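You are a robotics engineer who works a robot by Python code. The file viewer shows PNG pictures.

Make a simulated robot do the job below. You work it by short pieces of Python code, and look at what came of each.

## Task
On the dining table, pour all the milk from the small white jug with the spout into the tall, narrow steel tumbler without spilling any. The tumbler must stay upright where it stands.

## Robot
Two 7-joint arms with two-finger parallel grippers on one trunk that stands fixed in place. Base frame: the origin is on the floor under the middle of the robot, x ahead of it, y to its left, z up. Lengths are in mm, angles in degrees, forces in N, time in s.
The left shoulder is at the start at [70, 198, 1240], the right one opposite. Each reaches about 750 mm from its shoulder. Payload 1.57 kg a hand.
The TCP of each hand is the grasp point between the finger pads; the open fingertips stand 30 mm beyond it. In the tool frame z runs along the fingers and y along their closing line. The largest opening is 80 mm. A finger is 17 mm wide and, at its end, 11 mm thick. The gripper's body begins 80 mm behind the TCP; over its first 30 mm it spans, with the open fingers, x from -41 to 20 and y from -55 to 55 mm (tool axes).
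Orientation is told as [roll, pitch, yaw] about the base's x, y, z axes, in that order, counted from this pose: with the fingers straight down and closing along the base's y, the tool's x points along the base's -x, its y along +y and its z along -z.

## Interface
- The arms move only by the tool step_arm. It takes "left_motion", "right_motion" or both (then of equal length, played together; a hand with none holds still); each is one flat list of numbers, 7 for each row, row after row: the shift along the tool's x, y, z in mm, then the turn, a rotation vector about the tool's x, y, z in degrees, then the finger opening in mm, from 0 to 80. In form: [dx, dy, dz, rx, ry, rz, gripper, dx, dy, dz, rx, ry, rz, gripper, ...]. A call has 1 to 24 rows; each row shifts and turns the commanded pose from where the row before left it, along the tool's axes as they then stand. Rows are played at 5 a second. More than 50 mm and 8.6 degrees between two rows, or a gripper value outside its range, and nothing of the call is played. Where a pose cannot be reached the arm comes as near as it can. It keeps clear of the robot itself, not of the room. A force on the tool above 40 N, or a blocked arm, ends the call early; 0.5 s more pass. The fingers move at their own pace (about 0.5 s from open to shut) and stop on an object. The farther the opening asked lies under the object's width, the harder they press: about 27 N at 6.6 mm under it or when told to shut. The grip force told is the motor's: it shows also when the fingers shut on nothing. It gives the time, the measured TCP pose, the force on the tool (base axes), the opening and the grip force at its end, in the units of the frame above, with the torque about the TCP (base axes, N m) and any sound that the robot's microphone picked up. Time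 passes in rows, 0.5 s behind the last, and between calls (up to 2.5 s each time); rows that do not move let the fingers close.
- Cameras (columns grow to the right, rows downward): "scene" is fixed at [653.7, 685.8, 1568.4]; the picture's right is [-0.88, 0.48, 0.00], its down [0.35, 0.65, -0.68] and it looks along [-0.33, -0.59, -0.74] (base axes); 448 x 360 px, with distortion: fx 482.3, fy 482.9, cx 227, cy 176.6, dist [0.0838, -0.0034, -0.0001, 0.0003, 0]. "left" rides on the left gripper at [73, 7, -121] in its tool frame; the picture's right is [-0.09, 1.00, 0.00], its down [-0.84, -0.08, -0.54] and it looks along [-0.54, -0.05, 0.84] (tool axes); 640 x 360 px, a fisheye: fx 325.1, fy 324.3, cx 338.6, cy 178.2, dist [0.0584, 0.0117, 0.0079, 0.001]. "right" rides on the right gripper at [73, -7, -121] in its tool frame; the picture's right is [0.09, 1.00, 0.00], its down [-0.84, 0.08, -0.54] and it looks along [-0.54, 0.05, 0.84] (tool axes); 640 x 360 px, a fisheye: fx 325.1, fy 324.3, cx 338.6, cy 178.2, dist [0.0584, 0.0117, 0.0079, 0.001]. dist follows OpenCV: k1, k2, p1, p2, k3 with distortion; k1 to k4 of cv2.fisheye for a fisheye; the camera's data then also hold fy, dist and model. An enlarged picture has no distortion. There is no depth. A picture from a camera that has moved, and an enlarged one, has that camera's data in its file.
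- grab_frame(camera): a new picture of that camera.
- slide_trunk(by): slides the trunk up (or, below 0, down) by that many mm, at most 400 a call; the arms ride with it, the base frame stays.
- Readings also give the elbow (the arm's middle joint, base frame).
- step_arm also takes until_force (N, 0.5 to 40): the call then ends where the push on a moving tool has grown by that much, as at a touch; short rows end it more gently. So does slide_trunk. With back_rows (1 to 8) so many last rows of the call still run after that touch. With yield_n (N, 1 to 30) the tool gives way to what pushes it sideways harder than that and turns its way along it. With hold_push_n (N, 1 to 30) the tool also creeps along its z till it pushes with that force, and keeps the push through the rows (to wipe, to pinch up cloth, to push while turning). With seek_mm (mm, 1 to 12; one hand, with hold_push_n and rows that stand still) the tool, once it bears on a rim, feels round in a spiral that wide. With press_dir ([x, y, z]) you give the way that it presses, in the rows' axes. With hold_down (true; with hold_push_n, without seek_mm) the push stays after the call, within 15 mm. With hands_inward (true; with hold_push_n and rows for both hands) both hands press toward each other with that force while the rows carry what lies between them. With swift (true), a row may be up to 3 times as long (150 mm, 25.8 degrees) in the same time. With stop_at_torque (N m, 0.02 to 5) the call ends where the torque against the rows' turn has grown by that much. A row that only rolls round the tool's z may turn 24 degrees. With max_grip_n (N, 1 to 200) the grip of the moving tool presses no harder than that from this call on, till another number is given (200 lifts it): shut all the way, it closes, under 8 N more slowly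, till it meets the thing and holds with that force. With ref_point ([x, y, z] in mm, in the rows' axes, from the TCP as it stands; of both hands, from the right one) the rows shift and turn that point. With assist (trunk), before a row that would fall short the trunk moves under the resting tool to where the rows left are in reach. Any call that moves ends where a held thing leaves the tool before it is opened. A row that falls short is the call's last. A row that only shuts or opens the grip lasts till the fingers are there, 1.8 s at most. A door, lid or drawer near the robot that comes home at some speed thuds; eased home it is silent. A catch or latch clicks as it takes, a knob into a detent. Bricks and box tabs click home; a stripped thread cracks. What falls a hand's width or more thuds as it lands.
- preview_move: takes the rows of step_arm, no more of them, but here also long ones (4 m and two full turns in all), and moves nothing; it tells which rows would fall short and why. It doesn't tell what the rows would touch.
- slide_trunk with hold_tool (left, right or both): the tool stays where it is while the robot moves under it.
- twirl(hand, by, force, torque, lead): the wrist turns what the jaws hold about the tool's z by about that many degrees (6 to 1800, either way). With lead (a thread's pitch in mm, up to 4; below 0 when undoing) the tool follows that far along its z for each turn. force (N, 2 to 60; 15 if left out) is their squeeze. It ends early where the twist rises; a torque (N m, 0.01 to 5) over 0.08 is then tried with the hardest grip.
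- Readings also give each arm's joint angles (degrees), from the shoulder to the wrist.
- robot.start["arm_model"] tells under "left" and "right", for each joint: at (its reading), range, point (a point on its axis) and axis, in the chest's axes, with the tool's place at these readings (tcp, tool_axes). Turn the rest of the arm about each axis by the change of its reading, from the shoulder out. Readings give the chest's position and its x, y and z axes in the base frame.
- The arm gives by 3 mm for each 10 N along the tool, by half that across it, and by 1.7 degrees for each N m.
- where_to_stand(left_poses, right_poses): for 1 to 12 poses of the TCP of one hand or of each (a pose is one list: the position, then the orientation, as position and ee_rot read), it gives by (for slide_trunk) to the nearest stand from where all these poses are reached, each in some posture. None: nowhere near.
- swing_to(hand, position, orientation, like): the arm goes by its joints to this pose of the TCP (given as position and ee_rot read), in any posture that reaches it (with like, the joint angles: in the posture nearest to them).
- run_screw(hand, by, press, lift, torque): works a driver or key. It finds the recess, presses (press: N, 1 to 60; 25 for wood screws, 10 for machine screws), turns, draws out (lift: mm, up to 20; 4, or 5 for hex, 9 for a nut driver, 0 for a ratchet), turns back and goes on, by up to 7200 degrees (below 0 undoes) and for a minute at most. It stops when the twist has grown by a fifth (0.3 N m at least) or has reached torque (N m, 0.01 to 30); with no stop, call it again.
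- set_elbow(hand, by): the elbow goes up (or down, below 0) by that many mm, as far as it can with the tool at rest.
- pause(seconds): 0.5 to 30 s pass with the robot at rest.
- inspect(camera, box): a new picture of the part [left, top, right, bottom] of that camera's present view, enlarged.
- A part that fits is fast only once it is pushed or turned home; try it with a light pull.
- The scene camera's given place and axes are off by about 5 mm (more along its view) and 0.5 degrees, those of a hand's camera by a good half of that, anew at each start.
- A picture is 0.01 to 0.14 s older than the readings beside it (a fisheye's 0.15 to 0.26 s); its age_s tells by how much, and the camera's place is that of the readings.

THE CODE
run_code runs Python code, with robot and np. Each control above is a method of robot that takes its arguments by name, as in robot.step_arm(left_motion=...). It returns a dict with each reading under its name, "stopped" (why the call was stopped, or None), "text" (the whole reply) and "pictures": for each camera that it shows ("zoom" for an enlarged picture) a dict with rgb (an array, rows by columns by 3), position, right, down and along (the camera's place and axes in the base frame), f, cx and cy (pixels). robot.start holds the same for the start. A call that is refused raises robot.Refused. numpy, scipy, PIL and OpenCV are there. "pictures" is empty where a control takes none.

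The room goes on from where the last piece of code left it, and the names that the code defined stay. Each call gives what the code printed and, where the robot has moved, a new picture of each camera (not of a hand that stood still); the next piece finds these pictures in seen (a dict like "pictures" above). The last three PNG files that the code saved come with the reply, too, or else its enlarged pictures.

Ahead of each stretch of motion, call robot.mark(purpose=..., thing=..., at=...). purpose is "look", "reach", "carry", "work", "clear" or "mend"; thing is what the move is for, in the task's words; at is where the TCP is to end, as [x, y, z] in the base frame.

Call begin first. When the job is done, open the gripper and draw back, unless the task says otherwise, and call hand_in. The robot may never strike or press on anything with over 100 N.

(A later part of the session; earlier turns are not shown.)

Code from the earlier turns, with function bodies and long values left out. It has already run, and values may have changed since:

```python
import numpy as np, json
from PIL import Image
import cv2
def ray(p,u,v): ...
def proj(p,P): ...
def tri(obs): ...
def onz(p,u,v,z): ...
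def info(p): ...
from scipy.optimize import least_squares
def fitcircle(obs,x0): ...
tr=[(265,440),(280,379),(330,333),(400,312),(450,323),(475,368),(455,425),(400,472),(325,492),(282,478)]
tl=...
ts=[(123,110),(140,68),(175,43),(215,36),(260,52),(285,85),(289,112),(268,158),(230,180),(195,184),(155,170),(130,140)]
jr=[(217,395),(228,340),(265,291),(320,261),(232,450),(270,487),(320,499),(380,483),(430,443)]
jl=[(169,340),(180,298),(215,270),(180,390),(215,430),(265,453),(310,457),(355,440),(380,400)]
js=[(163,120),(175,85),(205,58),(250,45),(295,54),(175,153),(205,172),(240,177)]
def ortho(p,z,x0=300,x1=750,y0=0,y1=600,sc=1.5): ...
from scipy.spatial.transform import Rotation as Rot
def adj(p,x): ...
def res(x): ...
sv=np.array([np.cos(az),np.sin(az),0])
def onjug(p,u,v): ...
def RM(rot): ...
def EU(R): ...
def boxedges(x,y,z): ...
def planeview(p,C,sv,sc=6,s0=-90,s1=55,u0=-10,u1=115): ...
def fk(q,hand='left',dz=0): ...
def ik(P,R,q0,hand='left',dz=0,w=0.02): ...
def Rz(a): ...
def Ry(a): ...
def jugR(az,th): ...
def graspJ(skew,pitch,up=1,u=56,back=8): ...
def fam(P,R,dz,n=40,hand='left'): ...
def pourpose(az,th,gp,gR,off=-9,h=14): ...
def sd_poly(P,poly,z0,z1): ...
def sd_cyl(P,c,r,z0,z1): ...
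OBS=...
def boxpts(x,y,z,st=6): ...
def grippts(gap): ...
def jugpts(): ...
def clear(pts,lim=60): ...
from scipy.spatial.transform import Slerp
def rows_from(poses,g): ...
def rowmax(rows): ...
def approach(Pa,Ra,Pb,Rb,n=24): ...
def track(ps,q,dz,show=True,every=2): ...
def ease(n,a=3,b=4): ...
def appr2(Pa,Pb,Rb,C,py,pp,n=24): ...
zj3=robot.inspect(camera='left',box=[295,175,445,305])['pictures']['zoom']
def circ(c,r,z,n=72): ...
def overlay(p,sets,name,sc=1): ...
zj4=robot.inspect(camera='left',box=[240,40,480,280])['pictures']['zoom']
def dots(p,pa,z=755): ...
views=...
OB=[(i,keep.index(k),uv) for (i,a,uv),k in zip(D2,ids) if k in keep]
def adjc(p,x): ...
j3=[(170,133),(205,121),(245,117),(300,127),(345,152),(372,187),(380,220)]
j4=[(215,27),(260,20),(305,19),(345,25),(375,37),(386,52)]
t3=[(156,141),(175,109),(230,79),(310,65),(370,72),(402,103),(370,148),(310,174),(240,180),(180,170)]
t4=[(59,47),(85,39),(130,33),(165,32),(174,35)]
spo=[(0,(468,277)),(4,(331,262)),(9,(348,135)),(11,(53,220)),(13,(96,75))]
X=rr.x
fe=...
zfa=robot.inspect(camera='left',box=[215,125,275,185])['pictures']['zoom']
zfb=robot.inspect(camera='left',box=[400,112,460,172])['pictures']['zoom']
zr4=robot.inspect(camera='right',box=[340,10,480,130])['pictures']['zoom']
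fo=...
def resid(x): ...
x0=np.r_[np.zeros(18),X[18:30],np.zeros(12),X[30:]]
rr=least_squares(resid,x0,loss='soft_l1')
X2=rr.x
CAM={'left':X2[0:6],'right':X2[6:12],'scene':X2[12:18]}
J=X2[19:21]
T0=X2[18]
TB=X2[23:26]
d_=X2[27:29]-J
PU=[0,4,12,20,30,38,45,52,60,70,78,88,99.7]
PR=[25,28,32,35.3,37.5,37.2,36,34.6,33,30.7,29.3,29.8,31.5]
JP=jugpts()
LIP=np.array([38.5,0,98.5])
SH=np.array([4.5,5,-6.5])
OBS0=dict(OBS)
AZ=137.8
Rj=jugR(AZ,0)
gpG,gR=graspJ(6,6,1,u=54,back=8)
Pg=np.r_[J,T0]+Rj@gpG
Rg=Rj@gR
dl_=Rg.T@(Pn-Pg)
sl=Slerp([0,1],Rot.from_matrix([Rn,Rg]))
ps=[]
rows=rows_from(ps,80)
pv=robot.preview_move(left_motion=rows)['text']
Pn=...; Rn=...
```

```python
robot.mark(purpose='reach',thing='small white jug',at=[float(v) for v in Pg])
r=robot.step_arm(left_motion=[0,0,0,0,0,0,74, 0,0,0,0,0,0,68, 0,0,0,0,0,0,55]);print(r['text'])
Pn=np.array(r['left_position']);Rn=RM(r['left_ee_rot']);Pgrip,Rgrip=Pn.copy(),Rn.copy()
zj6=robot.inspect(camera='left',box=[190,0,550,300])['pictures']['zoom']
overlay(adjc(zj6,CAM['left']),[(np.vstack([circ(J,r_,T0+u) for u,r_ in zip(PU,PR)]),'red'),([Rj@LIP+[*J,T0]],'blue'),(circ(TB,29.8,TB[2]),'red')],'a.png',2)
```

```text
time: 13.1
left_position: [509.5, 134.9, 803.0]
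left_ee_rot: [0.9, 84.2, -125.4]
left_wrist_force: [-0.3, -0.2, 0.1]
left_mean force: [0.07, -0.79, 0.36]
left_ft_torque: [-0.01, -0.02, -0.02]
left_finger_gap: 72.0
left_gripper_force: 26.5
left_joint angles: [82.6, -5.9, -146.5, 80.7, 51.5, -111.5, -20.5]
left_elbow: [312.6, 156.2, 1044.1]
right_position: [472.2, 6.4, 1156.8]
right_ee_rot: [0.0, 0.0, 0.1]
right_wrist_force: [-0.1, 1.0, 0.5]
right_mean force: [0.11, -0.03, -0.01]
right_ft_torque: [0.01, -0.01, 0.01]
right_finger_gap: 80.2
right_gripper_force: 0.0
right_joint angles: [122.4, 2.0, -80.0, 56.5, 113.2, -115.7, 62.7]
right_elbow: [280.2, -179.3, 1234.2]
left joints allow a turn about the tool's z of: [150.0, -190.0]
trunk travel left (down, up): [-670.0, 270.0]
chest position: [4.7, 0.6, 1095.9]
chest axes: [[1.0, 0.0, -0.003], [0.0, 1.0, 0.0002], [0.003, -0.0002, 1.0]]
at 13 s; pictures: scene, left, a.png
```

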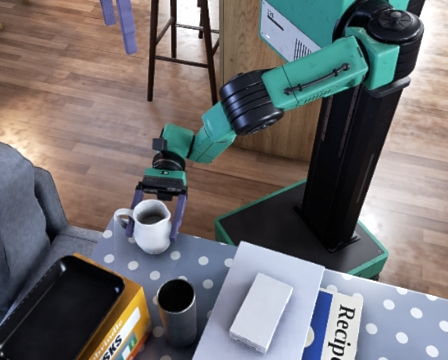

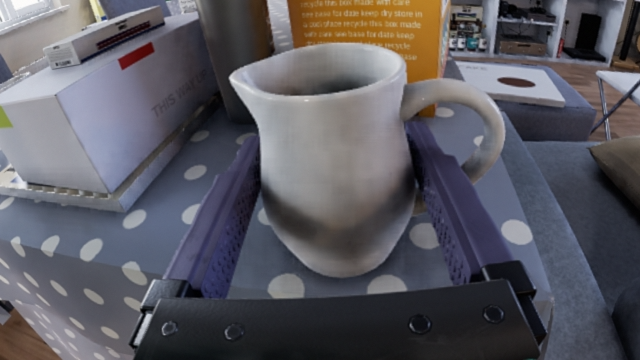

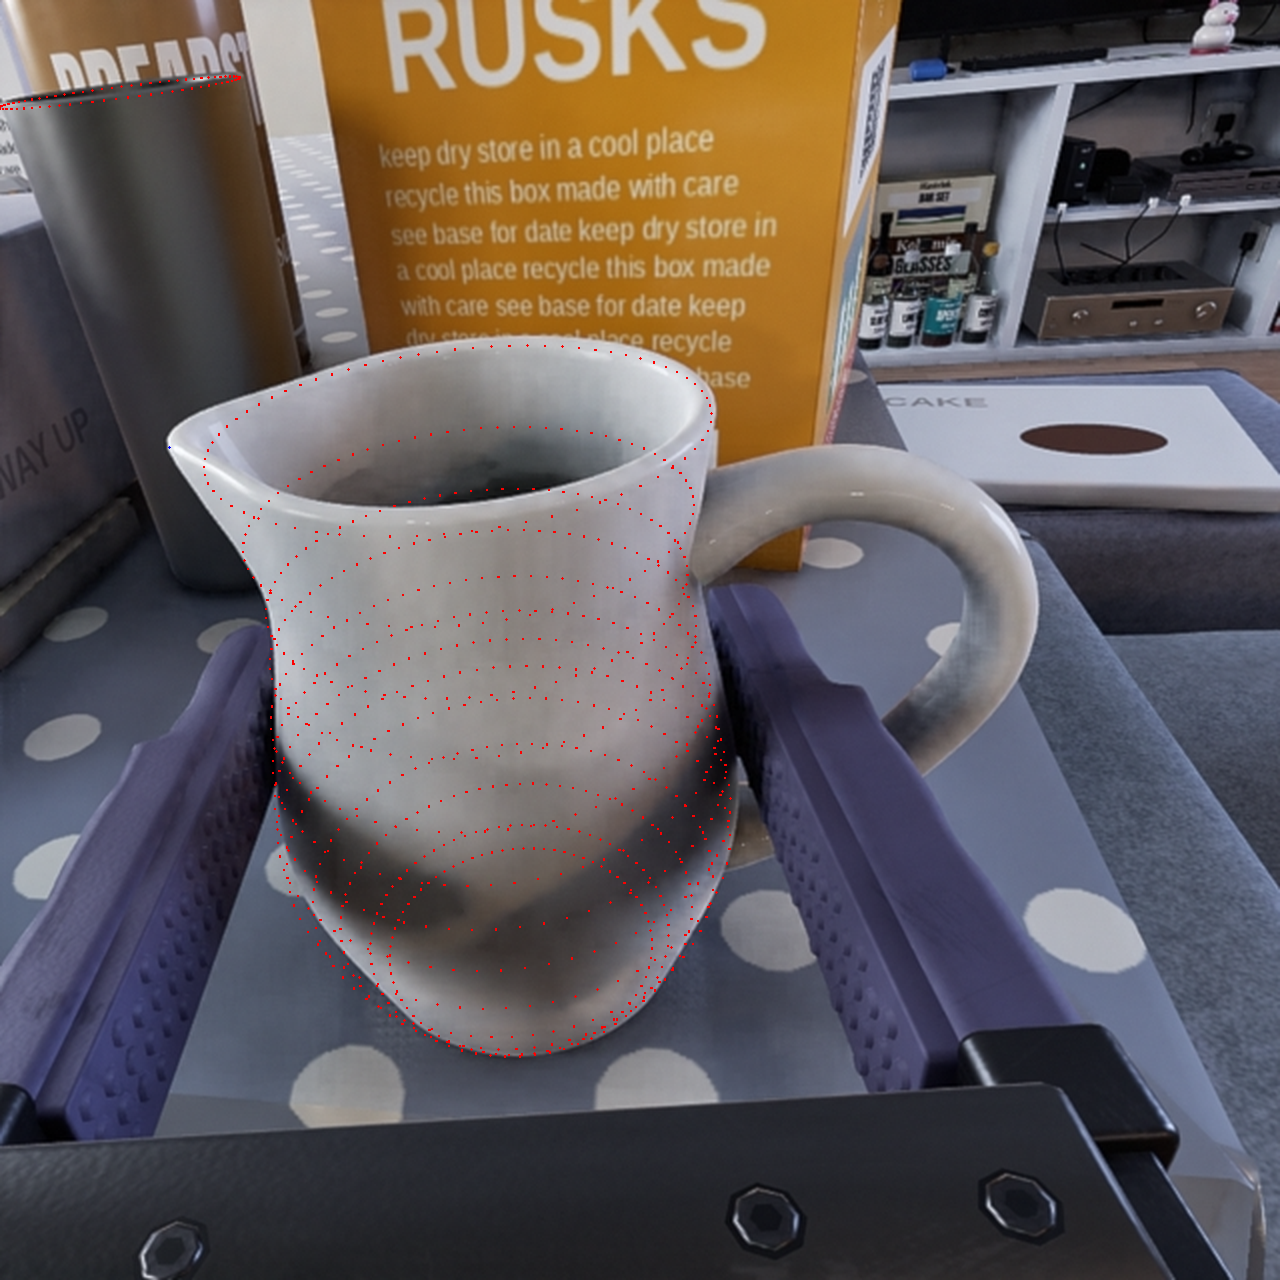

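```python
gpG=Rj.T@(Pgrip-np.r_[J,T0]);gR=Rj.T@Rgrip;print(gpG)
g=np.stack(np.meshgrid(np.arange(-40,41,1.),np.arange(-40,41,1.),np.arange(5.5,99,1.)),-1).reshape(-1,3)
ang=np.arctan2(g[:,1],g[:,0]);rin=np.interp(g[:,2],PU,PR)-3.8+7*np.clip((g[:,2]-75)/23,0,1)*np.exp(-(ang/.4)**2)
g=g[np.hypot(g[:,0],g[:,1])<rin];print('ml',(g[:,2]<46).sum()/1000)
print([(th,round((((g-[36,0,99])@Ry(th).T)[:,2]<0).sum()/1000,1)) for th in range(40,120,5)])
GP=grippts(72)
TH=[0,10,22,35,45,52,60,70,85,100,125]
def lipplan(th):
    off=np.interp(th,[35,45,52,60,70,90,125],[-27,-17,-14,-13,-12,-10,-6])
    h=np.interp(th,[35,45,52,60,70,85,125],[30,25,21,17,14,12,12])
    return off,h
PAZ=88
def pp(th,dxyz=np.zeros(3)):
    P,R=pourpose(PAZ,th,gpG,gR,*lipplan(th));return P+dxyz,R
def report(ps,lim=30):
    for P,R in ps:
        Rjj=R@gR.T;O=P-Rjj@gpG
        print(P.round(),'tilt',round(np.degrees(np.arccos(Rjj[2,2]))),'grip',clear(GP@R.T+P,lim),'jug',clear(JP@Rjj.T+O,lim))
report([pp(t) for t in (35,40,45,52,60,70,85,100,115,122)])
def sm(a): a=np.clip(a,0,1);return a*a*(3-2*a)
def carry(n=20,thE=40):
    Pe,Re=pp(thE);out=[]
    C1=Pgrip+[0,0,55];C2=Pe+[-3,-65,0]
    for a in sm(np.linspace(0,1,n+1)):
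        P=(1-a)**3*Pgrip+3*a*(1-a)**2*C1+3*a*a*(1-a)*C2+a**3*Pe
        out.append((P,a))
    t=np.linspace(0,1,n+1)
    return [(P,jugR(AZ+(PAZ-AZ)*sm((tt-.12)/.78),thE*sm((tt-.3)/.7))@gR) for (P,a),tt in zip(out,t)]
pc=carry(22);report(pc[::2]);print(rowmax(rows_from(pc,55)))
full=pc[::2]+[pp(t) for t in range(47,125,7)]
print(robot.preview_move(left_motion=rows_from(full,55))['text'])
_=track(full,r['left_joint angles'],-143,every=1)
```

```text
[-1.76058118  9.44128322 54.28549422]
ml 126.449
[(40, np.float64(186.2)), (45, np.float64(168.9)), (50, np.float64(147.5)), (55, np.float64(122.6)), (60, np.float64(95.4)), (65, np.float64(69.1)), (70, np.float64(45.7)), (75, np.float64(25.9)), (80, np.float64(10.6)), (85, np.float64(1.4)), (90, np.float64(0.0)), (95, np.float64(0.0)), (100, np.float64(0.0)), (105, np.float64(0.0)), (110, np.float64(0.0)), (115, np.float64(0.0))]
[535. 250. 895.] tilt 35 grip {'rusks': 29, 'wbox': 14, 'tumb': 12} jug {'tumb': 23}
[535. 254. 898.] tilt 40 grip {'rusks': 28, 'wbox': 15, 'tumb': 10} jug {'rusks': 27, 'tumb': 20}
[536. 258. 901.] tilt 45 grip {'rusks': 27, 'wbox': 16, 'tumb': 8} jug {'rusks': 24, 'tumb': 16}
[536. 261. 904.] tilt 52 grip {'rusks': 28, 'wbox': 19, 'tumb': 8} jug {'rusks': 22, 'tumb': 15}
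[536. 264. 908.] tilt 60 grip {'rusks': 29, 'wbox': 24, 'tumb': 11} jug {'rusks': 21, 'tumb': 15}
[536. 268. 915.] tilt 70 grip {'tumb': 14} jug {'rusks': 21, 'tumb': 14}
[536. 277. 927.] tilt 85 grip {'tumb': 17} jug {'rusks': 22, 'tumb': 11}
[537. 290. 938.] tilt 100 grip {'sbox': 26, 'tumb': 20} jug {'rusks': 25, 'tumb': 11}
[537. 305. 946.] tilt 115 grip {'sbox': 19, 'tumb': 25} jug {'rusks': 29, 'tumb': 11}
[538. 313. 948.] tilt 122 grip {'sbox': 10, 'tumb': 27} jug {'tumb': 11}
[510. 135. 803.] tilt 0 grip {} jug {'table': 0}
[510. 135. 807.] tilt 0 grip {} jug {'table': 4}
[510. 136. 817.] tilt 0 grip {} jug {'table': 14}
[512. 140. 831.] tilt 0 grip {} jug {'table': 28}
[515. 148. 848.] tilt 1 grip {} jug {}
[519. 162. 864.] tilt 5 grip {} jug {}
[524. 179. 878.] tilt 11 grip {} jug {}
[529. 199. 888.] tilt 19 grip {} jug {}
[532. 220. 894.] tilt 27 grip {} jug {}
[534. 237. 897.] tilt 33 grip {'wbox': 27, 'tumb': 23} jug {}
[535. 249. 898.] tilt 38 grip {'wbox': 17, 'tumb': 14} jug {'tumb': 24}
[535. 254. 898.] tilt 40 grip {'rusks': 28, 'wbox': 15, 'tumb': 10} jug {'rusks': 27, 'tumb': 20}
(22, np.float64(11.6), np.float64(5.6))
every row is in reach
0 [510. 135. 803.] [  82.   -6. -147.   79.   52. -111.  -21.] 0.0 [ 312.  156. 1040.]
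1 [510. 135. 807.] [  83.   -6. -146.   80.   52. -111.  -21.] 0.0 [ 313.  157. 1043.]
2 [510. 136. 817.] [  85.   -5. -146.   84.   51. -112.  -21.] 0.0 [ 315.  163. 1053.]
3 [512. 140. 831.] [  89.   -2. -147.   92.   48. -111.  -20.] 0.1 [ 320.  175. 1071.]
4 [515. 148. 848.] [  93.    4. -147.  101.   39. -111.  -20.] 0.1 [ 322.  203. 1088.]
5 [519. 162. 864.] [  95.   15. -147.  109.   23. -109.  -22.] 0.2 [ 317.  251. 1096.]
6 [524. 179. 878.] [  96.   30. -147.  115.    3. -102.  -24.] 0.2 [ 297.  309. 1097.]
7 [529. 199. 888.] [  97.   44. -147.  117.  -16.  -89.  -23.] 0.2 [ 261.  363. 1095.]
8 [532. 220. 894.] [  98.   57. -147.  117.  -29.  -74.  -18.] 0.2 [ 220.  402. 1095.]
9 [534. 237. 897.] [ 100.   66. -147.  115.  -39.  -61.  -10.] 0.2 [ 187.  422. 1094.]
10 [535. 249. 898.] [ 101.   70. -147.  114.  -44.  -55.   -3.] 0.1 [ 171.  430. 1093.]
11 [535. 254. 898.] [ 101.   72. -147.  113.  -46.  -53.   -1.] 0.0 [ 166.  432. 1092.]
12 [536. 259. 901.] [ 102.   74. -146.  113.  -48.  -50.    7.] 0.1 [ 157.  435. 1091.]
13 [536. 262. 905.] [ 102.   76. -145.  113.  -50.  -47.   15.] 0.1 [ 150.  438. 1090.]
14 [536. 264. 909.] [ 102.   78. -144.  112.  -52.  -45.   22.] 0.1 [ 144.  440. 1089.]
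15 [536. 267. 914.] [ 102.   79. -142.  112.  -54.  -42.   30.] 0.1 [ 137.  442. 1089.]
16 [536. 270. 919.] [ 102.   81. -141.  112.  -56.  -39.   39.] 0.1 [ 130.  444. 1088.]
17 [536. 275. 924.] [ 103.   83. -140.  111.  -59.  -37.   48.] 0.1 [ 123.  445. 1087.]
18 [536. 280. 930.] [ 103.   84. -139.  110.  -63.  -34.   57.] 0.1 [ 116.  446. 1086.]
19 [537. 286. 935.] [ 104.   86. -138.  109.  -67.  -32.   68.] 0.1 [ 110.  447. 1085.]
20 [537. 293. 940.] [ 105.   87. -138.  108.  -71.  -30.   78.] 0.2 [ 105.  448. 1085.]
21 [537. 300. 943.] [ 105.   88. -137.  107.  -75.  -29.   90.] 0.2 [ 101.  449. 1084.]
22 [537. 307. 946.] [ 106.   89. -136.  106.  -80.  -28.  101.] 0.2 [  97.  449. 1084.]
23 [538. 315. 948.] [ 106.   90. -136.  104.  -85.  -28.  113.] 0.2 [  94.  449. 1083.]
at 13 s; pictures: scene
```

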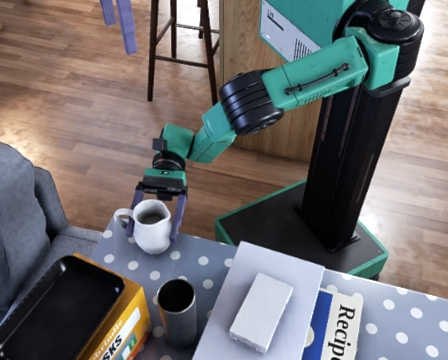

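```python
pc=carry(24,38);rows=rows_from(pc,55);pv=robot.preview_move(left_motion=rows)['text'];print(rowmax(rows),pv)
def state(r):
    global Pn,Rn,Rjn,On
    Pn=np.array(r['left_position']);Rn=RM(r['left_ee_rot']);Rjn=Rn@gR.T;On=Pn-Rjn@gpG
    print('tilt',np.degrees(np.arccos(Rjn[2,2])).round(1),'lip-tumbler',(On+Rjn@LIP-TB).round(1))
def look():
    global zl,zs_,zr_
    jm=np.vstack([circ([0,0],r_,u) for u,r_ in [(0,25),(30,37.5),(99.7,31.5)]])@Rjn.T+On
    sets=[(jm,'red'),([On+Rjn@LIP],'blue'),(circ(TB,29.8,TB[2]),'lime'),([np.r_[(On+Rjn@LIP)[:2],TB[2]]],'yellow')]
    zl=robot.inspect(camera='left',box=[110,0,430,290])['pictures']['zoom'];overlay(adjc(zl,CAM['left']),sets,'a.png')
    zs_=robot.inspect(camera='scene',box=[105,215,235,335])['pictures']['zoom'];overlay(adjc(zs_,CAM['scene']),sets,'b.png',2)
    zr_=robot.inspect(camera='right',box=[460,65,600,185])['pictures']['zoom'];overlay(adjc(zr_,CAM['right']),sets,'c.png')
if pv.startswith('every'):
    robot.mark(purpose='carry',thing='small white jug',at=[float(v) for v in pc[-1][0]])
    r=robot.step_arm(left_motion=rows);print(r['text']);state(r);look()
```

```text
(24, np.float64(10.5), np.float64(5.0)) every row is in reach
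time: 18.8
left_position: [537.2, 253.0, 896.7]
left_ee_rot: [76.7, 51.2, -101.3]
left_wrist_force: [0.2, -0.5, -3.1]
left_ft_torque: [0.02, 0.04, 0.04]
left_finger_gap: 72.0
left_gripper_force: 26.8
left_joint angles: [83.9, 75.2, -127.4, 113.5, -46.2, -50.9, -8.6]
left_elbow: [153.4, 431.9, 1074.0]
right_position: [472.3, 8.5, 1156.3]
right_ee_rot: [0.0, 0.0, 0.1]
right_wrist_force: [0.4, 0.2, 0.3]
right_ft_torque: [-0.03, 0.02, -0.03]
right_finger_gap: 80.2
right_gripper_force: 0.1
right_joint angles: [122.7, 2.3, -81.0, 56.9, 114.0, -115.1, 62.6]
right_elbow: [276.6, -180.6, 1238.3]
left joints allow a turn about the tool's z of: [170.0, -180.0]
trunk travel left (down, up): [-670.0, 270.0]
chest position: [3.5, 1.8, 1096.8]
chest axes: [[1.0, 0.0, -0.003], [0.0, 1.0, -0.0015], [0.003, 0.0015, 1.0]]
tilt 37.7 lip-tumbler [  0.9 -23.2  28.7]
at 19 s; pictures: scene, left, a.png, b.png, c.png
```

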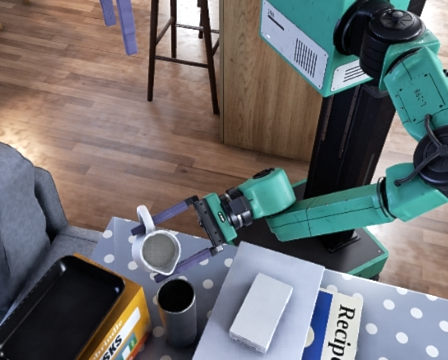

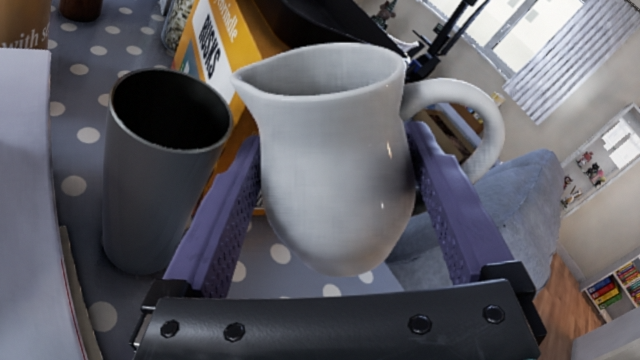

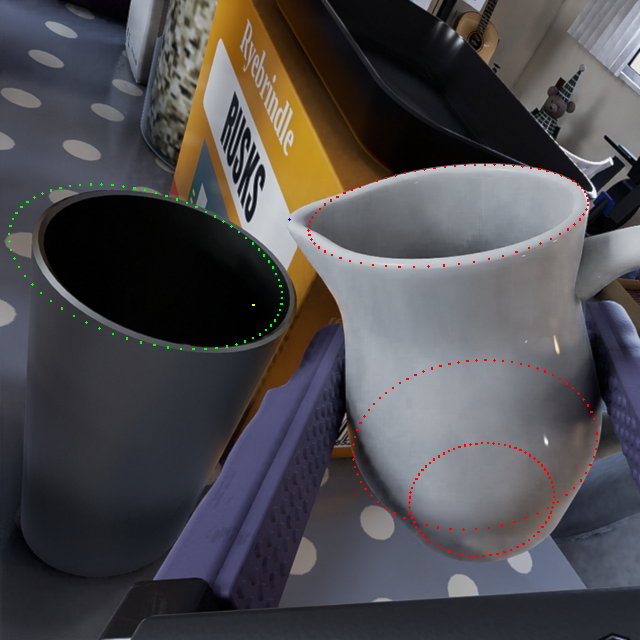

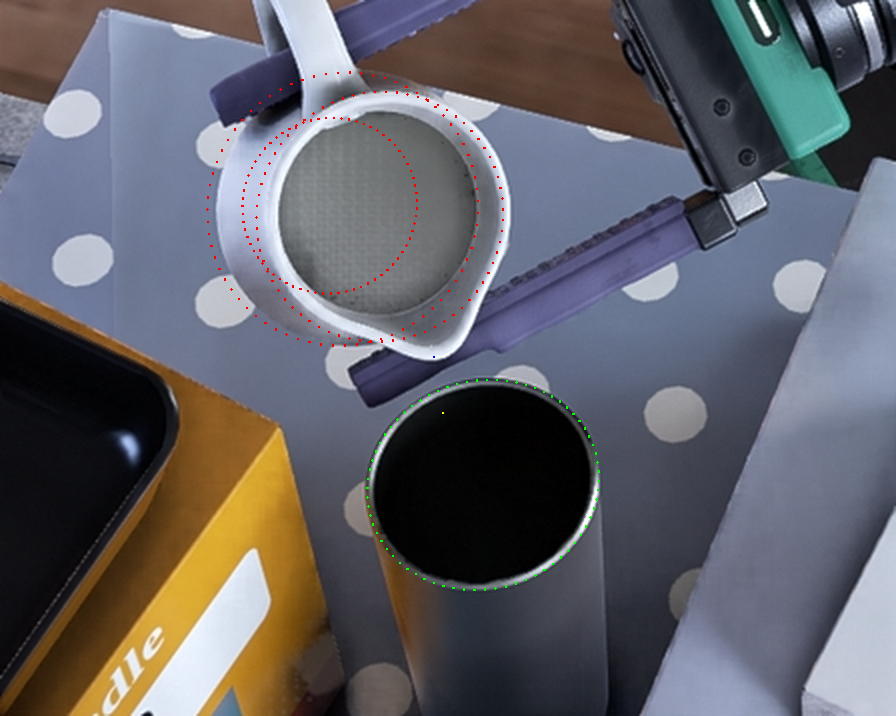

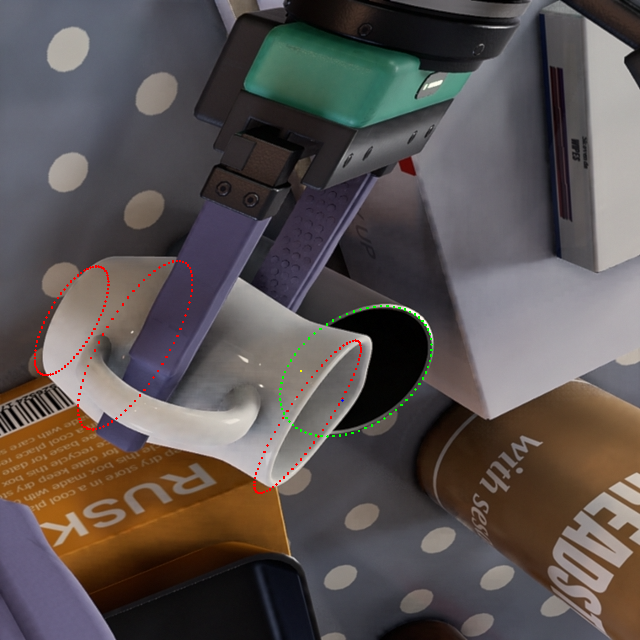

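```python
t5=[(32,240),(45,211),(80,195),(120,192),(170,200),(225,225),(275,263),(297,304),(283,334),(245,350),(200,352),(140,339),(85,312),(48,276)]
print(fitcircle([(adjc(zl,CAM['left']),t5)],[*TB,29.8]))
js5=[(263,215),(275,160),(315,110),(380,90),(445,105),(492,150),(511,210),(275,268),(305,308)]
jr5=[(372,345),(366,385),(345,425),(310,468),(275,488)]
def dist_to_curve(p,C,pts):
    uv=proj(p,C);dist=(C.mean(0)-p['position'])@p['along']
    return [cv2.pointPolygonTest(uv.astype(np.float32).reshape(-1,1,2),(float(a),float(b)),True)*dist/p['f'] for a,b in pts]
def fe_(e,use=(1,1,1)):
    rim=circ([0,0],31.5,99.7,200)@Rjn.T+On+e
    return np.r_[np.array(dist_to_curve(adjc(zl,CAM['left']),circ(TB,29.8,TB[2],200)-e,t5))*2*use[0],np.array(dist_to_curve(adjc(zs_,CAM['scene']),rim,js5))*use[1],np.array(dist_to_curve(adjc(zr_,CAM['right']),rim,jr5))*use[2]*.5]
for use in[(1,0,0),(0,1,1),(1,1,1)]:
    q=least_squares(fe_,np.ones(3),diff_step=0.02,args=(use,));print(use,q.x.round(1),np.abs(q.fun).max().round(1))
ERR=q.x
```

```text
(array([427.9, 294.8, 977.3,   0. ]), np.float64(0.0))
(1, 0, 0) [-2.3  3.4  1. ] 2.2
(0, 1, 1) [-56.6  64.3 -26.1] 54.1
(1, 1, 1) [-14.5  10.2   4.1] 123.8
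at 19 s; pictures: none, as the robot has not moved
```

```python
js5=[(a/2,b/2) for a,b in js5]
def jac(e,use): return np.stack([(fe_(e+d,use)-fe_(e-d,use))/.4 for d in np.eye(3)*.2],1)
for use in[(1,0,0),(0,1,1),(1,1,1)]:
    q=least_squares(fe_,np.ones(3),jac=jac,args=(use,));print(use,q.x.round(1),np.abs(q.fun).max().round(1))
ERR=q.x
```

```text
(1, 0, 0) [-2.3  3.4  1. ] 2.2
(0, 1, 1) [-1.2  2.5  3.6] 1.3
(1, 1, 1) [-2.3  3.2  1.2] 2.7
at 19 s; pictures: none, as the robot has not moved
```

```python
ERR=np.array([-2.1,3.3,1.5])
def pourrows(ths,blend=5):
    P0_,R0_=pp(ths[0],-ERR);dP=Pn-P0_;dR=Rot.from_matrix(Rn@R0_.T).as_rotvec();ps=[]
    for i,t in enumerate(ths):
        P,R=pp(t,-ERR);k=1-sm(i/blend);ps.append((P+k*dP,Rot.from_rotvec(k*dR).as_matrix()@R))
    return ps,rows_from(ps,55)
ps,rows=pourrows(38+12*ease(8,2,3));pv=robot.preview_move(left_motion=rows)['text'];print(rowmax(rows),pv)
if pv.startswith('every'):
    robot.mark(purpose='work',thing='pour the milk from the jug into the tumbler',at=[float(v) for v in ps[-1][0]])
    r=robot.step_arm(left_motion=rows);print(r['text']);state(r);look()
```

```text
(8, np.float64(1.2), np.float64(1.9)) every row is in reach
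time: 20.7
left_position: [537.6, 256.7, 900.5]
left_ee_rot: [79.6, 38.9, -99.3]
left_wrist_force: [0.1, 0.1, -3.2]
left_ft_torque: [0.07, -0.01, -0.01]
left_finger_gap: 72.0
left_gripper_force: 26.0
left_joint angles: [79.2, 78.1, -120.8, 112.9, -49.5, -46.1, 4.7]
left_elbow: [141.5, 437.6, 1069.0]
right_position: [472.4, 8.4, 1156.3]
right_ee_rot: [0.0, 0.0, 0.1]
right_wrist_force: [-0.3, 0.1, 0.6]
right_ft_torque: [0.01, 0.01, 0.0]
right_finger_gap: 80.2
right_gripper_force: 0.1
right_joint angles: [122.8, 2.1, -80.9, 56.5, 113.9, -115.2, 62.4]
right_elbow: [277.8, -179.0, 1234.0]
left joints allow a turn about the tool's z of: [180.0, -170.0]
trunk travel left (down, up): [-670.0, 270.0]
chest position: [3.7, 0.7, 1097.0]
chest axes: [[1.0, 0.0, -0.003], [0.0, 1.0, -0.0014], [0.003, 0.0014, 1.0]]
tilt 50.2 lip-tumbler [  1.4 -18.6  19.6]
at 21 s; pictures: scene, left, a.png, b.png, c.png
```

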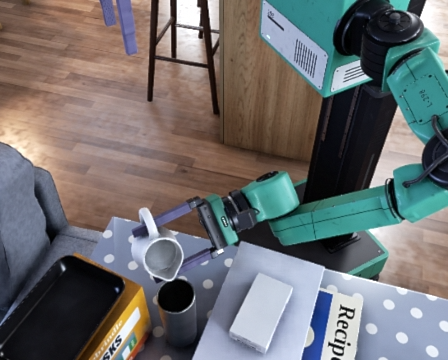

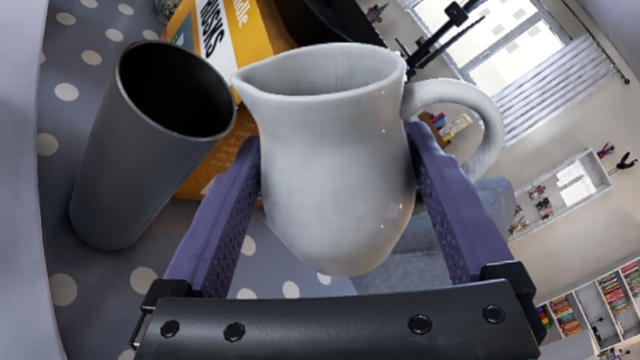

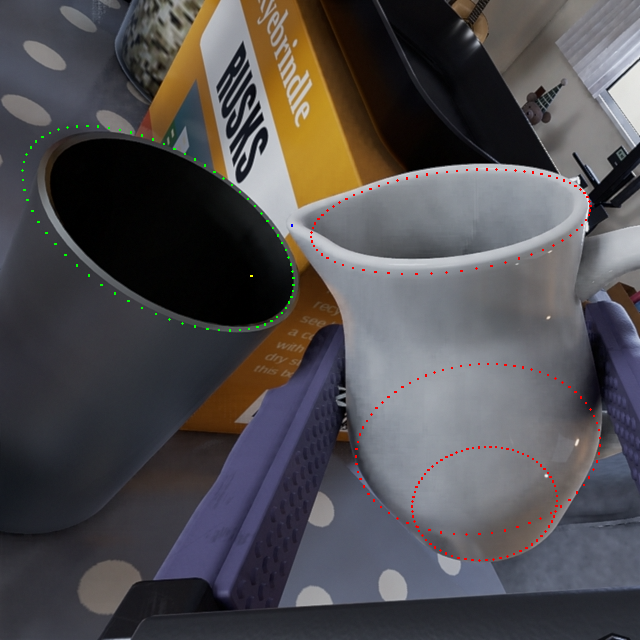

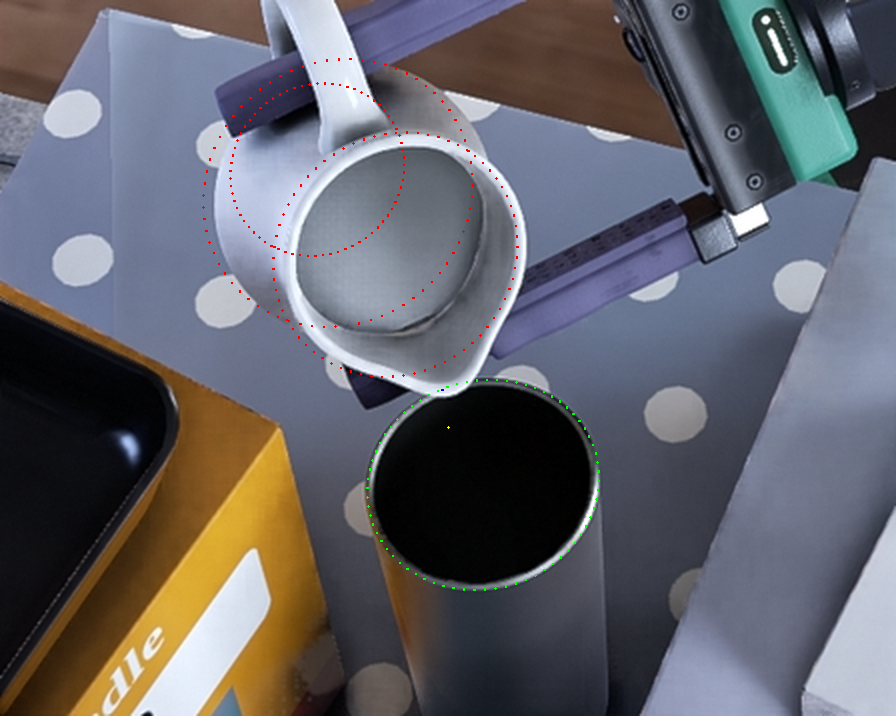

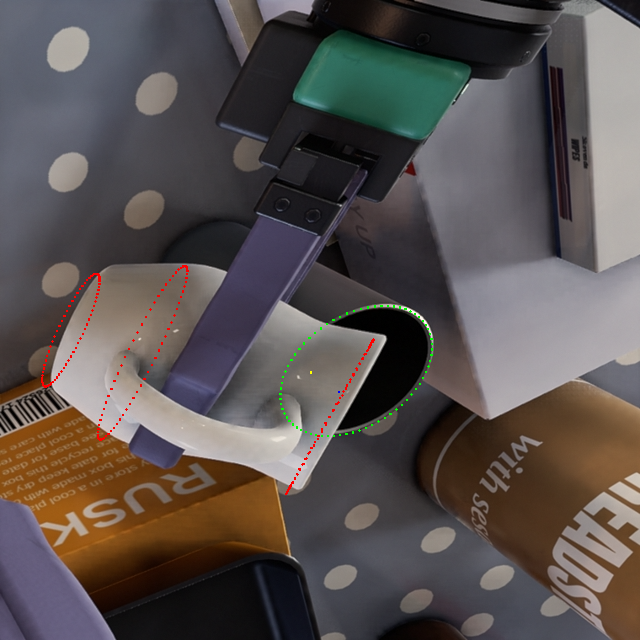

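```python
def lipplan(th):
    off=np.interp(th,[35,45,50,55,62,70,90,125],[-27,-17,-14.5,-11,-9.5,-9,-8,-6])
    h=np.interp(th,[35,45,50,55,62,70,85,125],[30,25,21.5,20.5,17,14,12,12])
    return off,h
report([pp(t) for t in (50,53,55,58,62,70)])
ps,rows=pourrows(50+24*ease(24,1,2));pv=robot.preview_move(left_motion=rows)['text'];print(rowmax(rows),pv)
if pv.startswith('every'):
    robot.mark(purpose='work',thing='pour the milk from the jug into the tumbler',at=[float(v) for v in ps[-1][0]])
    r=robot.step_arm(left_motion=rows);print(r['text']);state(r);look()
```

```text
[536. 261. 902.] tilt 50 grip {'rusks': 27, 'wbox': 17, 'tumb': 8} jug {'rusks': 22, 'tumb': 15}
[536. 263. 905.] tilt 53 grip {'rusks': 27, 'wbox': 19, 'tumb': 7} jug {'rusks': 22, 'tumb': 14}
[536. 265. 906.] tilt 55 grip {'rusks': 27, 'wbox': 21, 'tumb': 7} jug {'rusks': 22, 'tumb': 14}
[536. 266. 908.] tilt 58 grip {'rusks': 27, 'wbox': 23, 'tumb': 8} jug {'rusks': 21, 'tumb': 14}
[536. 268. 910.] tilt 62 grip {'rusks': 28, 'wbox': 25, 'tumb': 9} jug {'rusks': 21, 'tumb': 14}
[536. 271. 915.] tilt 70 grip {'rusks': 29, 'tumb': 11} jug {'rusks': 20, 'tumb': 14}
(24, np.float64(1.4), np.float64(1.0)) every row is in reach
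time: 26.4
left_position: [536.2, 269.4, 918.0]
left_ee_rot: [82.4, 15.0, -98.0]
left_wrist_force: [0.2, 0.5, -2.5]
left_ft_torque: [0.03, 0.02, -0.03]
left_finger_gap: 72.0
left_gripper_force: 26.6
left_joint angles: [78.2, 83.2, -115.8, 112.0, -56.3, -37.4, 33.8]
left_elbow: [121.5, 442.8, 1075.2]
right_position: [472.3, 8.5, 1156.3]
right_ee_rot: [0.0, 0.0, 0.1]
right_wrist_force: [-0.4, -0.2, -0.2]
right_ft_torque: [-0.02, -0.03, 0.0]
right_finger_gap: 80.2
right_gripper_force: 0.2
right_joint angles: [122.8, 2.1, -80.9, 56.5, 113.9, -115.2, 62.4]
right_elbow: [277.8, -179.0, 1234.0]
left joints allow a turn about the tool's z of: [210.0, -140.0]
trunk travel left (down, up): [-670.0, 270.0]
chest position: [3.6, 0.8, 1097.0]
chest axes: [[1.0, 0.0, -0.0029], [0.0, 1.0, -0.0016], [0.0029, 0.0016, 1.0]]
tilt 74.2 lip-tumbler [ -0.3 -12.2  12.9]
at 27 s; pictures: scene, left, a.png, b.png, c.png
```

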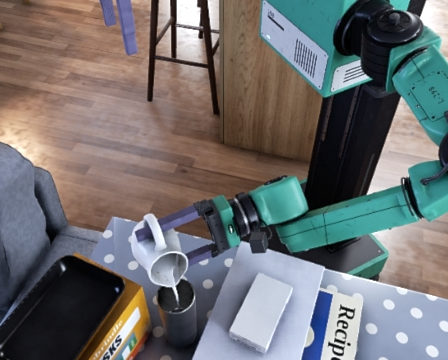

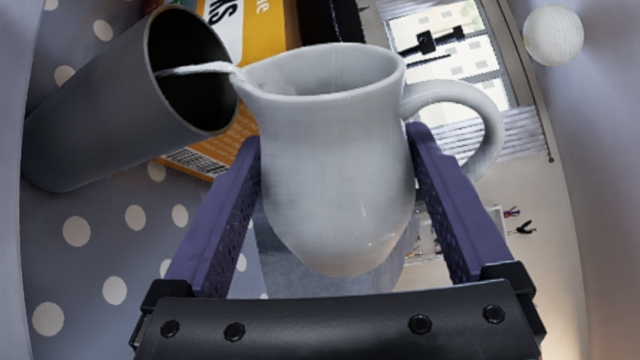

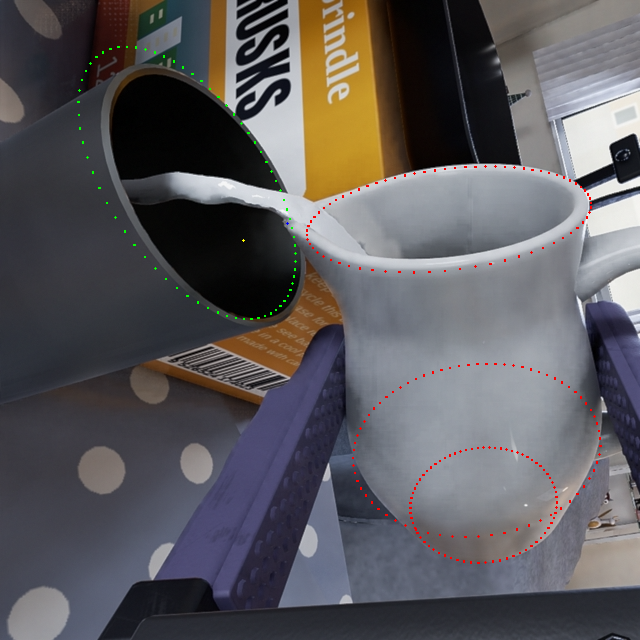

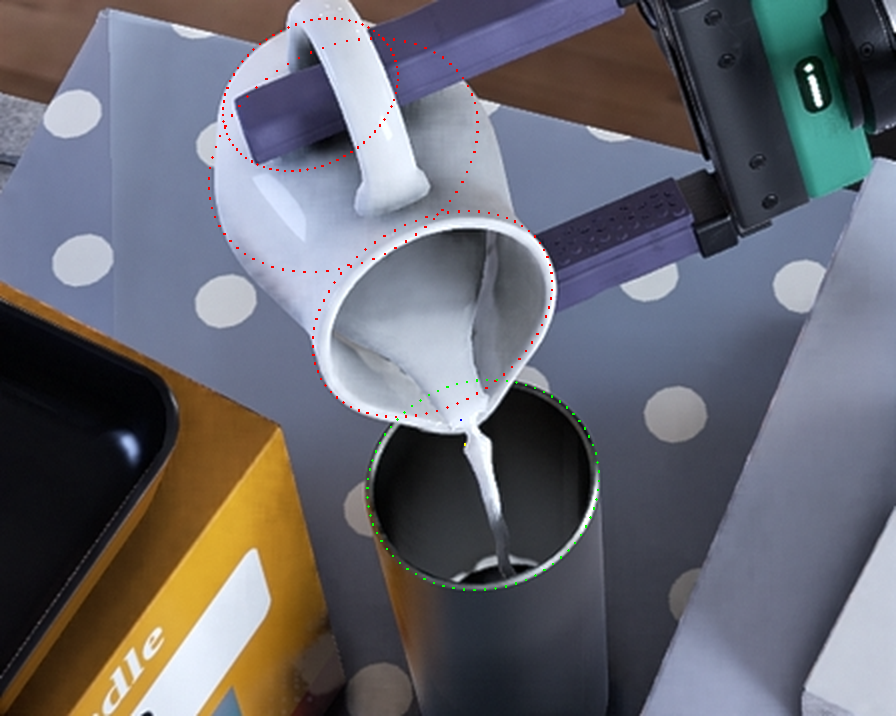

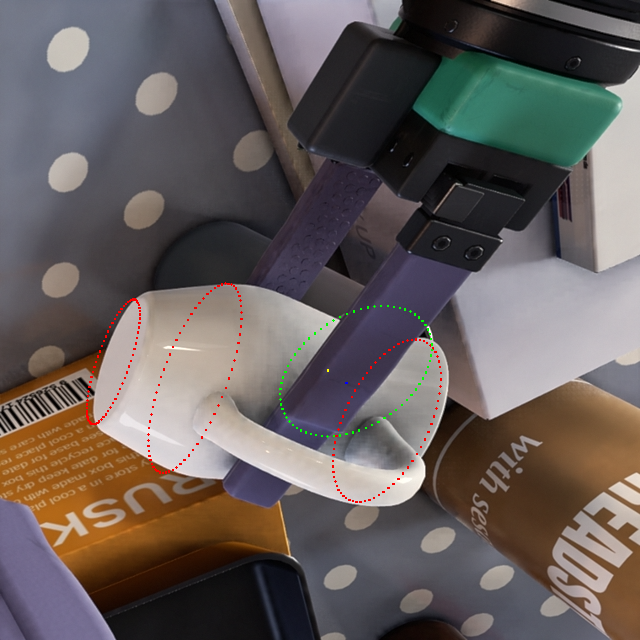

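```python
ERR=np.array([-2.1,4.0,2.0])
def lipplan(th):
    off=np.interp(th,[35,45,50,55,62,70,90,125],[-27,-17,-14.5,-12,-11,-10,-10,-7])
    h=np.interp(th,[35,45,50,55,62,70,85,125],[30,25,21.5,20.5,17,14,12,13])
    return off,h
st=np.r_[np.full(10,1.1),np.linspace(1.3,2.6,11),2.4,1.8,1.0];ths=74+np.r_[0,np.cumsum(st)]*39/st.sum()
ps,rows=pourrows(ths);report(ps[::6]);pv=robot.preview_move(left_motion=rows)['text'];print(rowmax(rows),pv)
if pv.startswith('every'):
    robot.mark(purpose='work',thing='pour the milk from the jug into the tumbler',at=[float(v) for v in ps[-1][0]])
    r=robot.step_arm(left_motion=rows);print(r['stopped'])
    r=robot.pause(seconds=2);print(r['text']);state(r);look()
```

```text
[536. 269. 918.] tilt 74 grip {'tumb': 16} jug {'rusks': 21, 'tumb': 13}
[538. 271. 922.] tilt 81 grip {'tumb': 19} jug {'rusks': 19, 'tray': 29, 'tumb': 10}
[538. 276. 927.] tilt 88 grip {'sbox': 29, 'tumb': 20} jug {'rusks': 19, 'tray': 29, 'tumb': 10}
[539. 285. 936.] tilt 100 grip {'sbox': 26, 'tumb': 23} jug {'rusks': 22, 'tray': 29, 'tumb': 10}
[539. 298. 943.] tilt 113 grip {'sbox': 20, 'tumb': 26} jug {'rusks': 25, 'tray': 28, 'tumb': 10}
(24, np.float64(3.0), np.float64(2.7)) every row is in reach
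None
time: 37.0
left_position: [540.7, 299.0, 943.6]
left_ee_rot: [86.3, -23.2, -98.2]
left_wrist_force: [-1.2, -1.0, -1.9]
left_mean force: [0.05, -0.04, -2.41]
left_ft_torque: [0.04, 0.04, 0.02]
left_finger_gap: 71.9
left_gripper_force: 26.3
left_joint angles: [77.9, 88.6, -108.9, 106.8, -76.0, -28.2, 92.3]
left_elbow: [98.0, 450.4, 1080.3]
right_position: [472.3, 8.5, 1156.4]
right_ee_rot: [0.0, 0.0, 0.1]
right_wrist_force: [-0.5, -0.5, 0.1]
right_mean force: [-0.06, 0.02, 0.07]
right_ft_torque: [0.01, -0.01, -0.03]
right_finger_gap: 80.2
right_gripper_force: 0.1
right_joint angles: [122.8, 2.2, -80.9, 56.5, 113.9, -115.2, 62.4]
right_elbow: [277.8, -179.0, 1234.0]
trunk travel left (down, up): [-670.0, 270.0]
chest position: [3.4, 0.8, 1097.0]
chest axes: [[1.0, 0.0, -0.0028], [0.0, 1.0, -0.0016], [0.0028, 0.0016, 1.0]]
tilt 112.6 lip-tumbler [  3.1 -10.7  11.1]
at 37 s; pictures: scene, left, a.png, b.png, c.png
```

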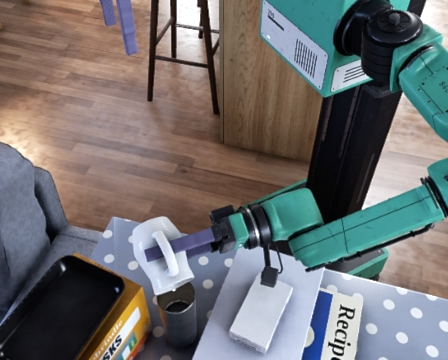

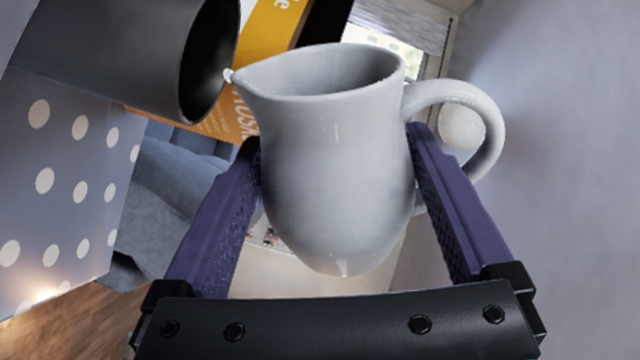

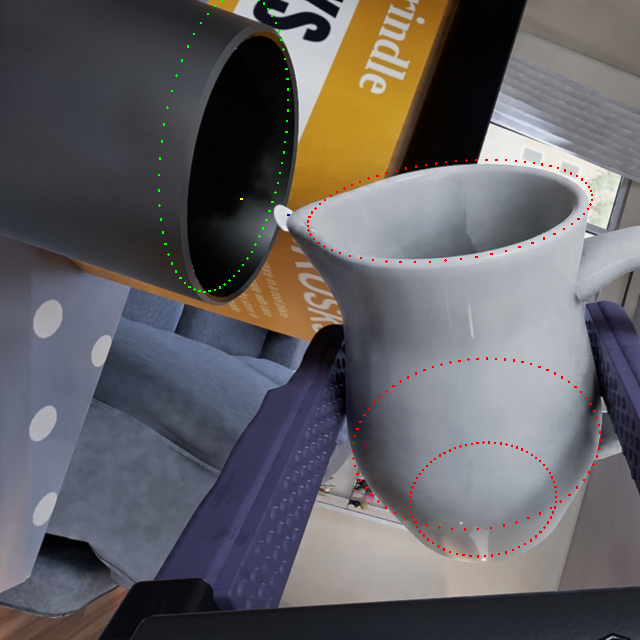

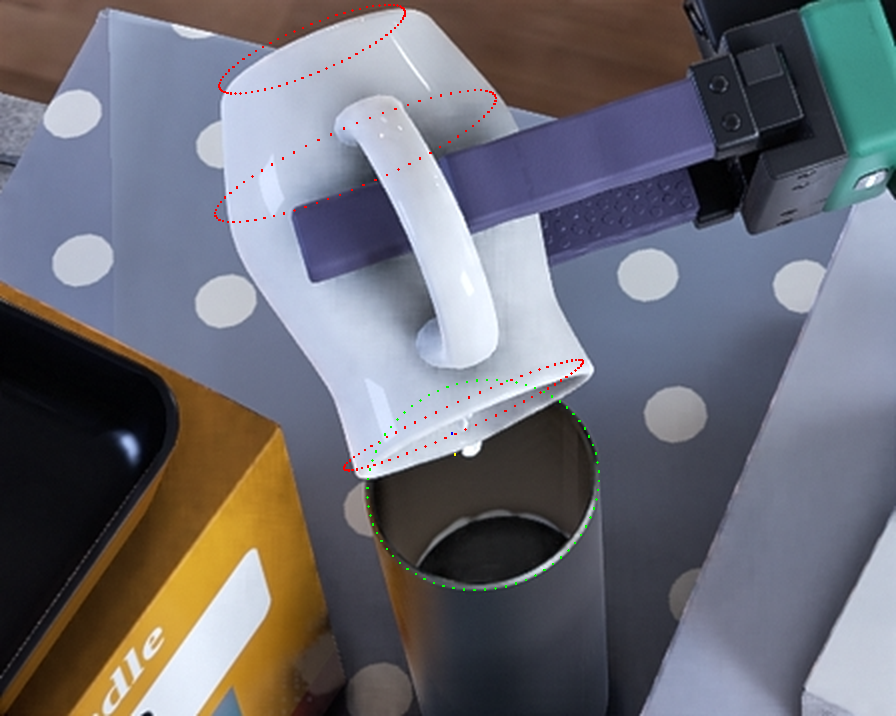

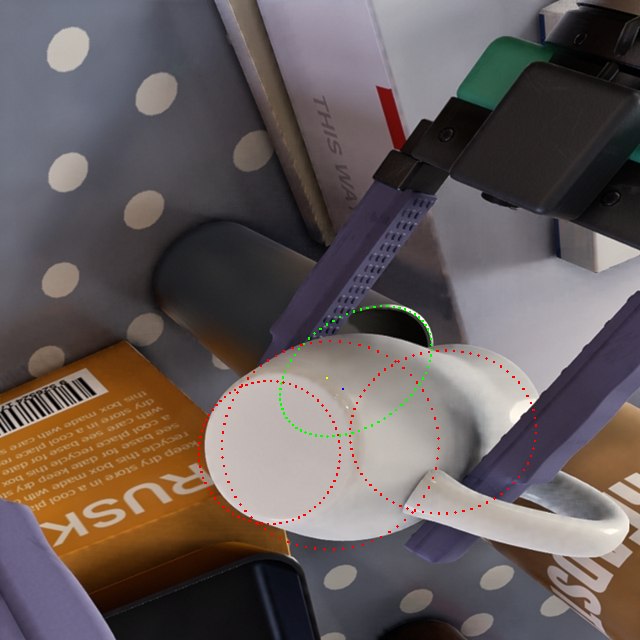

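```python
ims=[]
for k in range(3):
    r=robot.pause(seconds=1);print(r['time'],r['left_mean force'])
    ims.append(robot.inspect(camera='left',box=[170,25,290,125])['pictures']['zoom']['rgb'])
Image.fromarray(np.hstack(ims)).resize((1440,480)).save('a.png')
```

```text
38.0 [0.0, -0.12, -2.08]
39.0 [-0.14, 0.14, -2.32]
40.0 [0.15, -0.18, -2.12]
at 40 s; pictures: scene, a.png
```

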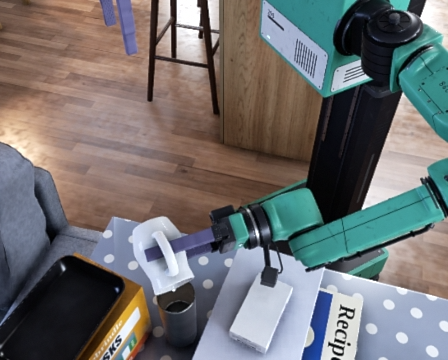

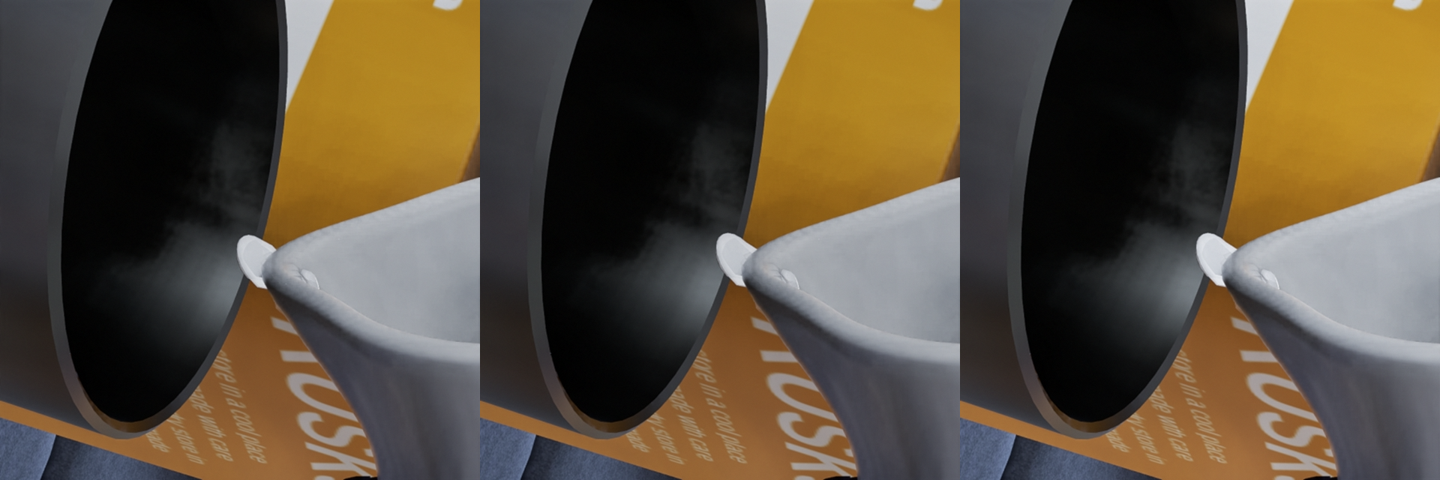

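```python
ERR=np.array([-2.1,4.0,1.0])
state(r)
ps,rows=pourrows(113+10*ease(6,2,2));report(ps[::3]);pv=robot.preview_move(left_motion=rows)['text'];print(rowmax(rows),pv)
print('camera',(ps[-1][0]+ps[-1][1]@[73,7,-121]).round())
if pv.startswith('every'):
    robot.mark(purpose='work',thing='pour the milk from the jug into the tumbler',at=[float(v) for v in ps[-1][0]])
    r=robot.step_arm(left_motion=rows);print(r['stopped'])
    ims=[robot.inspect(camera='left',box=[170,25,290,125])['pictures']['zoom']['rgb']]
    for k in range(2):
        r=robot.pause(seconds=.7);print(r['time'],r['left_mean force'])
        ims.append(robot.inspect(camera='left',box=[170,25,290,125])['pictures']['zoom']['rgb'])
    state(r)
    Image.fromarray(np.hstack(ims)).resize((1440,480)).save('a.png')
```

```text
tilt 112.6 lip-tumbler [  3.1 -10.7  11.1]
[541. 299. 944.] tilt 113 grip {'rusks': 28, 'sbox': 21, 'tumb': 25} jug {'rusks': 24, 'tray': 27, 'tumb': 10}
[540. 304. 946.] tilt 118 grip {'sbox': 15, 'tumb': 27} jug {'rusks': 26, 'tray': 28, 'tumb': 11}
[540. 309. 948.] tilt 123 grip {'sbox': 9, 'tumb': 29} jug {'rusks': 28, 'tumb': 11}
(6, np.float64(2.2), np.float64(2.1)) every row is in reach
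camera [431. 394. 917.]
None
42.3 [0.18, 0.05, -2.5]
43.0 [-0.1, -0.16, -2.22]
tilt 123.3 lip-tumbler [  0.2 -11.3  12.3]
at 43 s; pictures: scene, left, a.png
```

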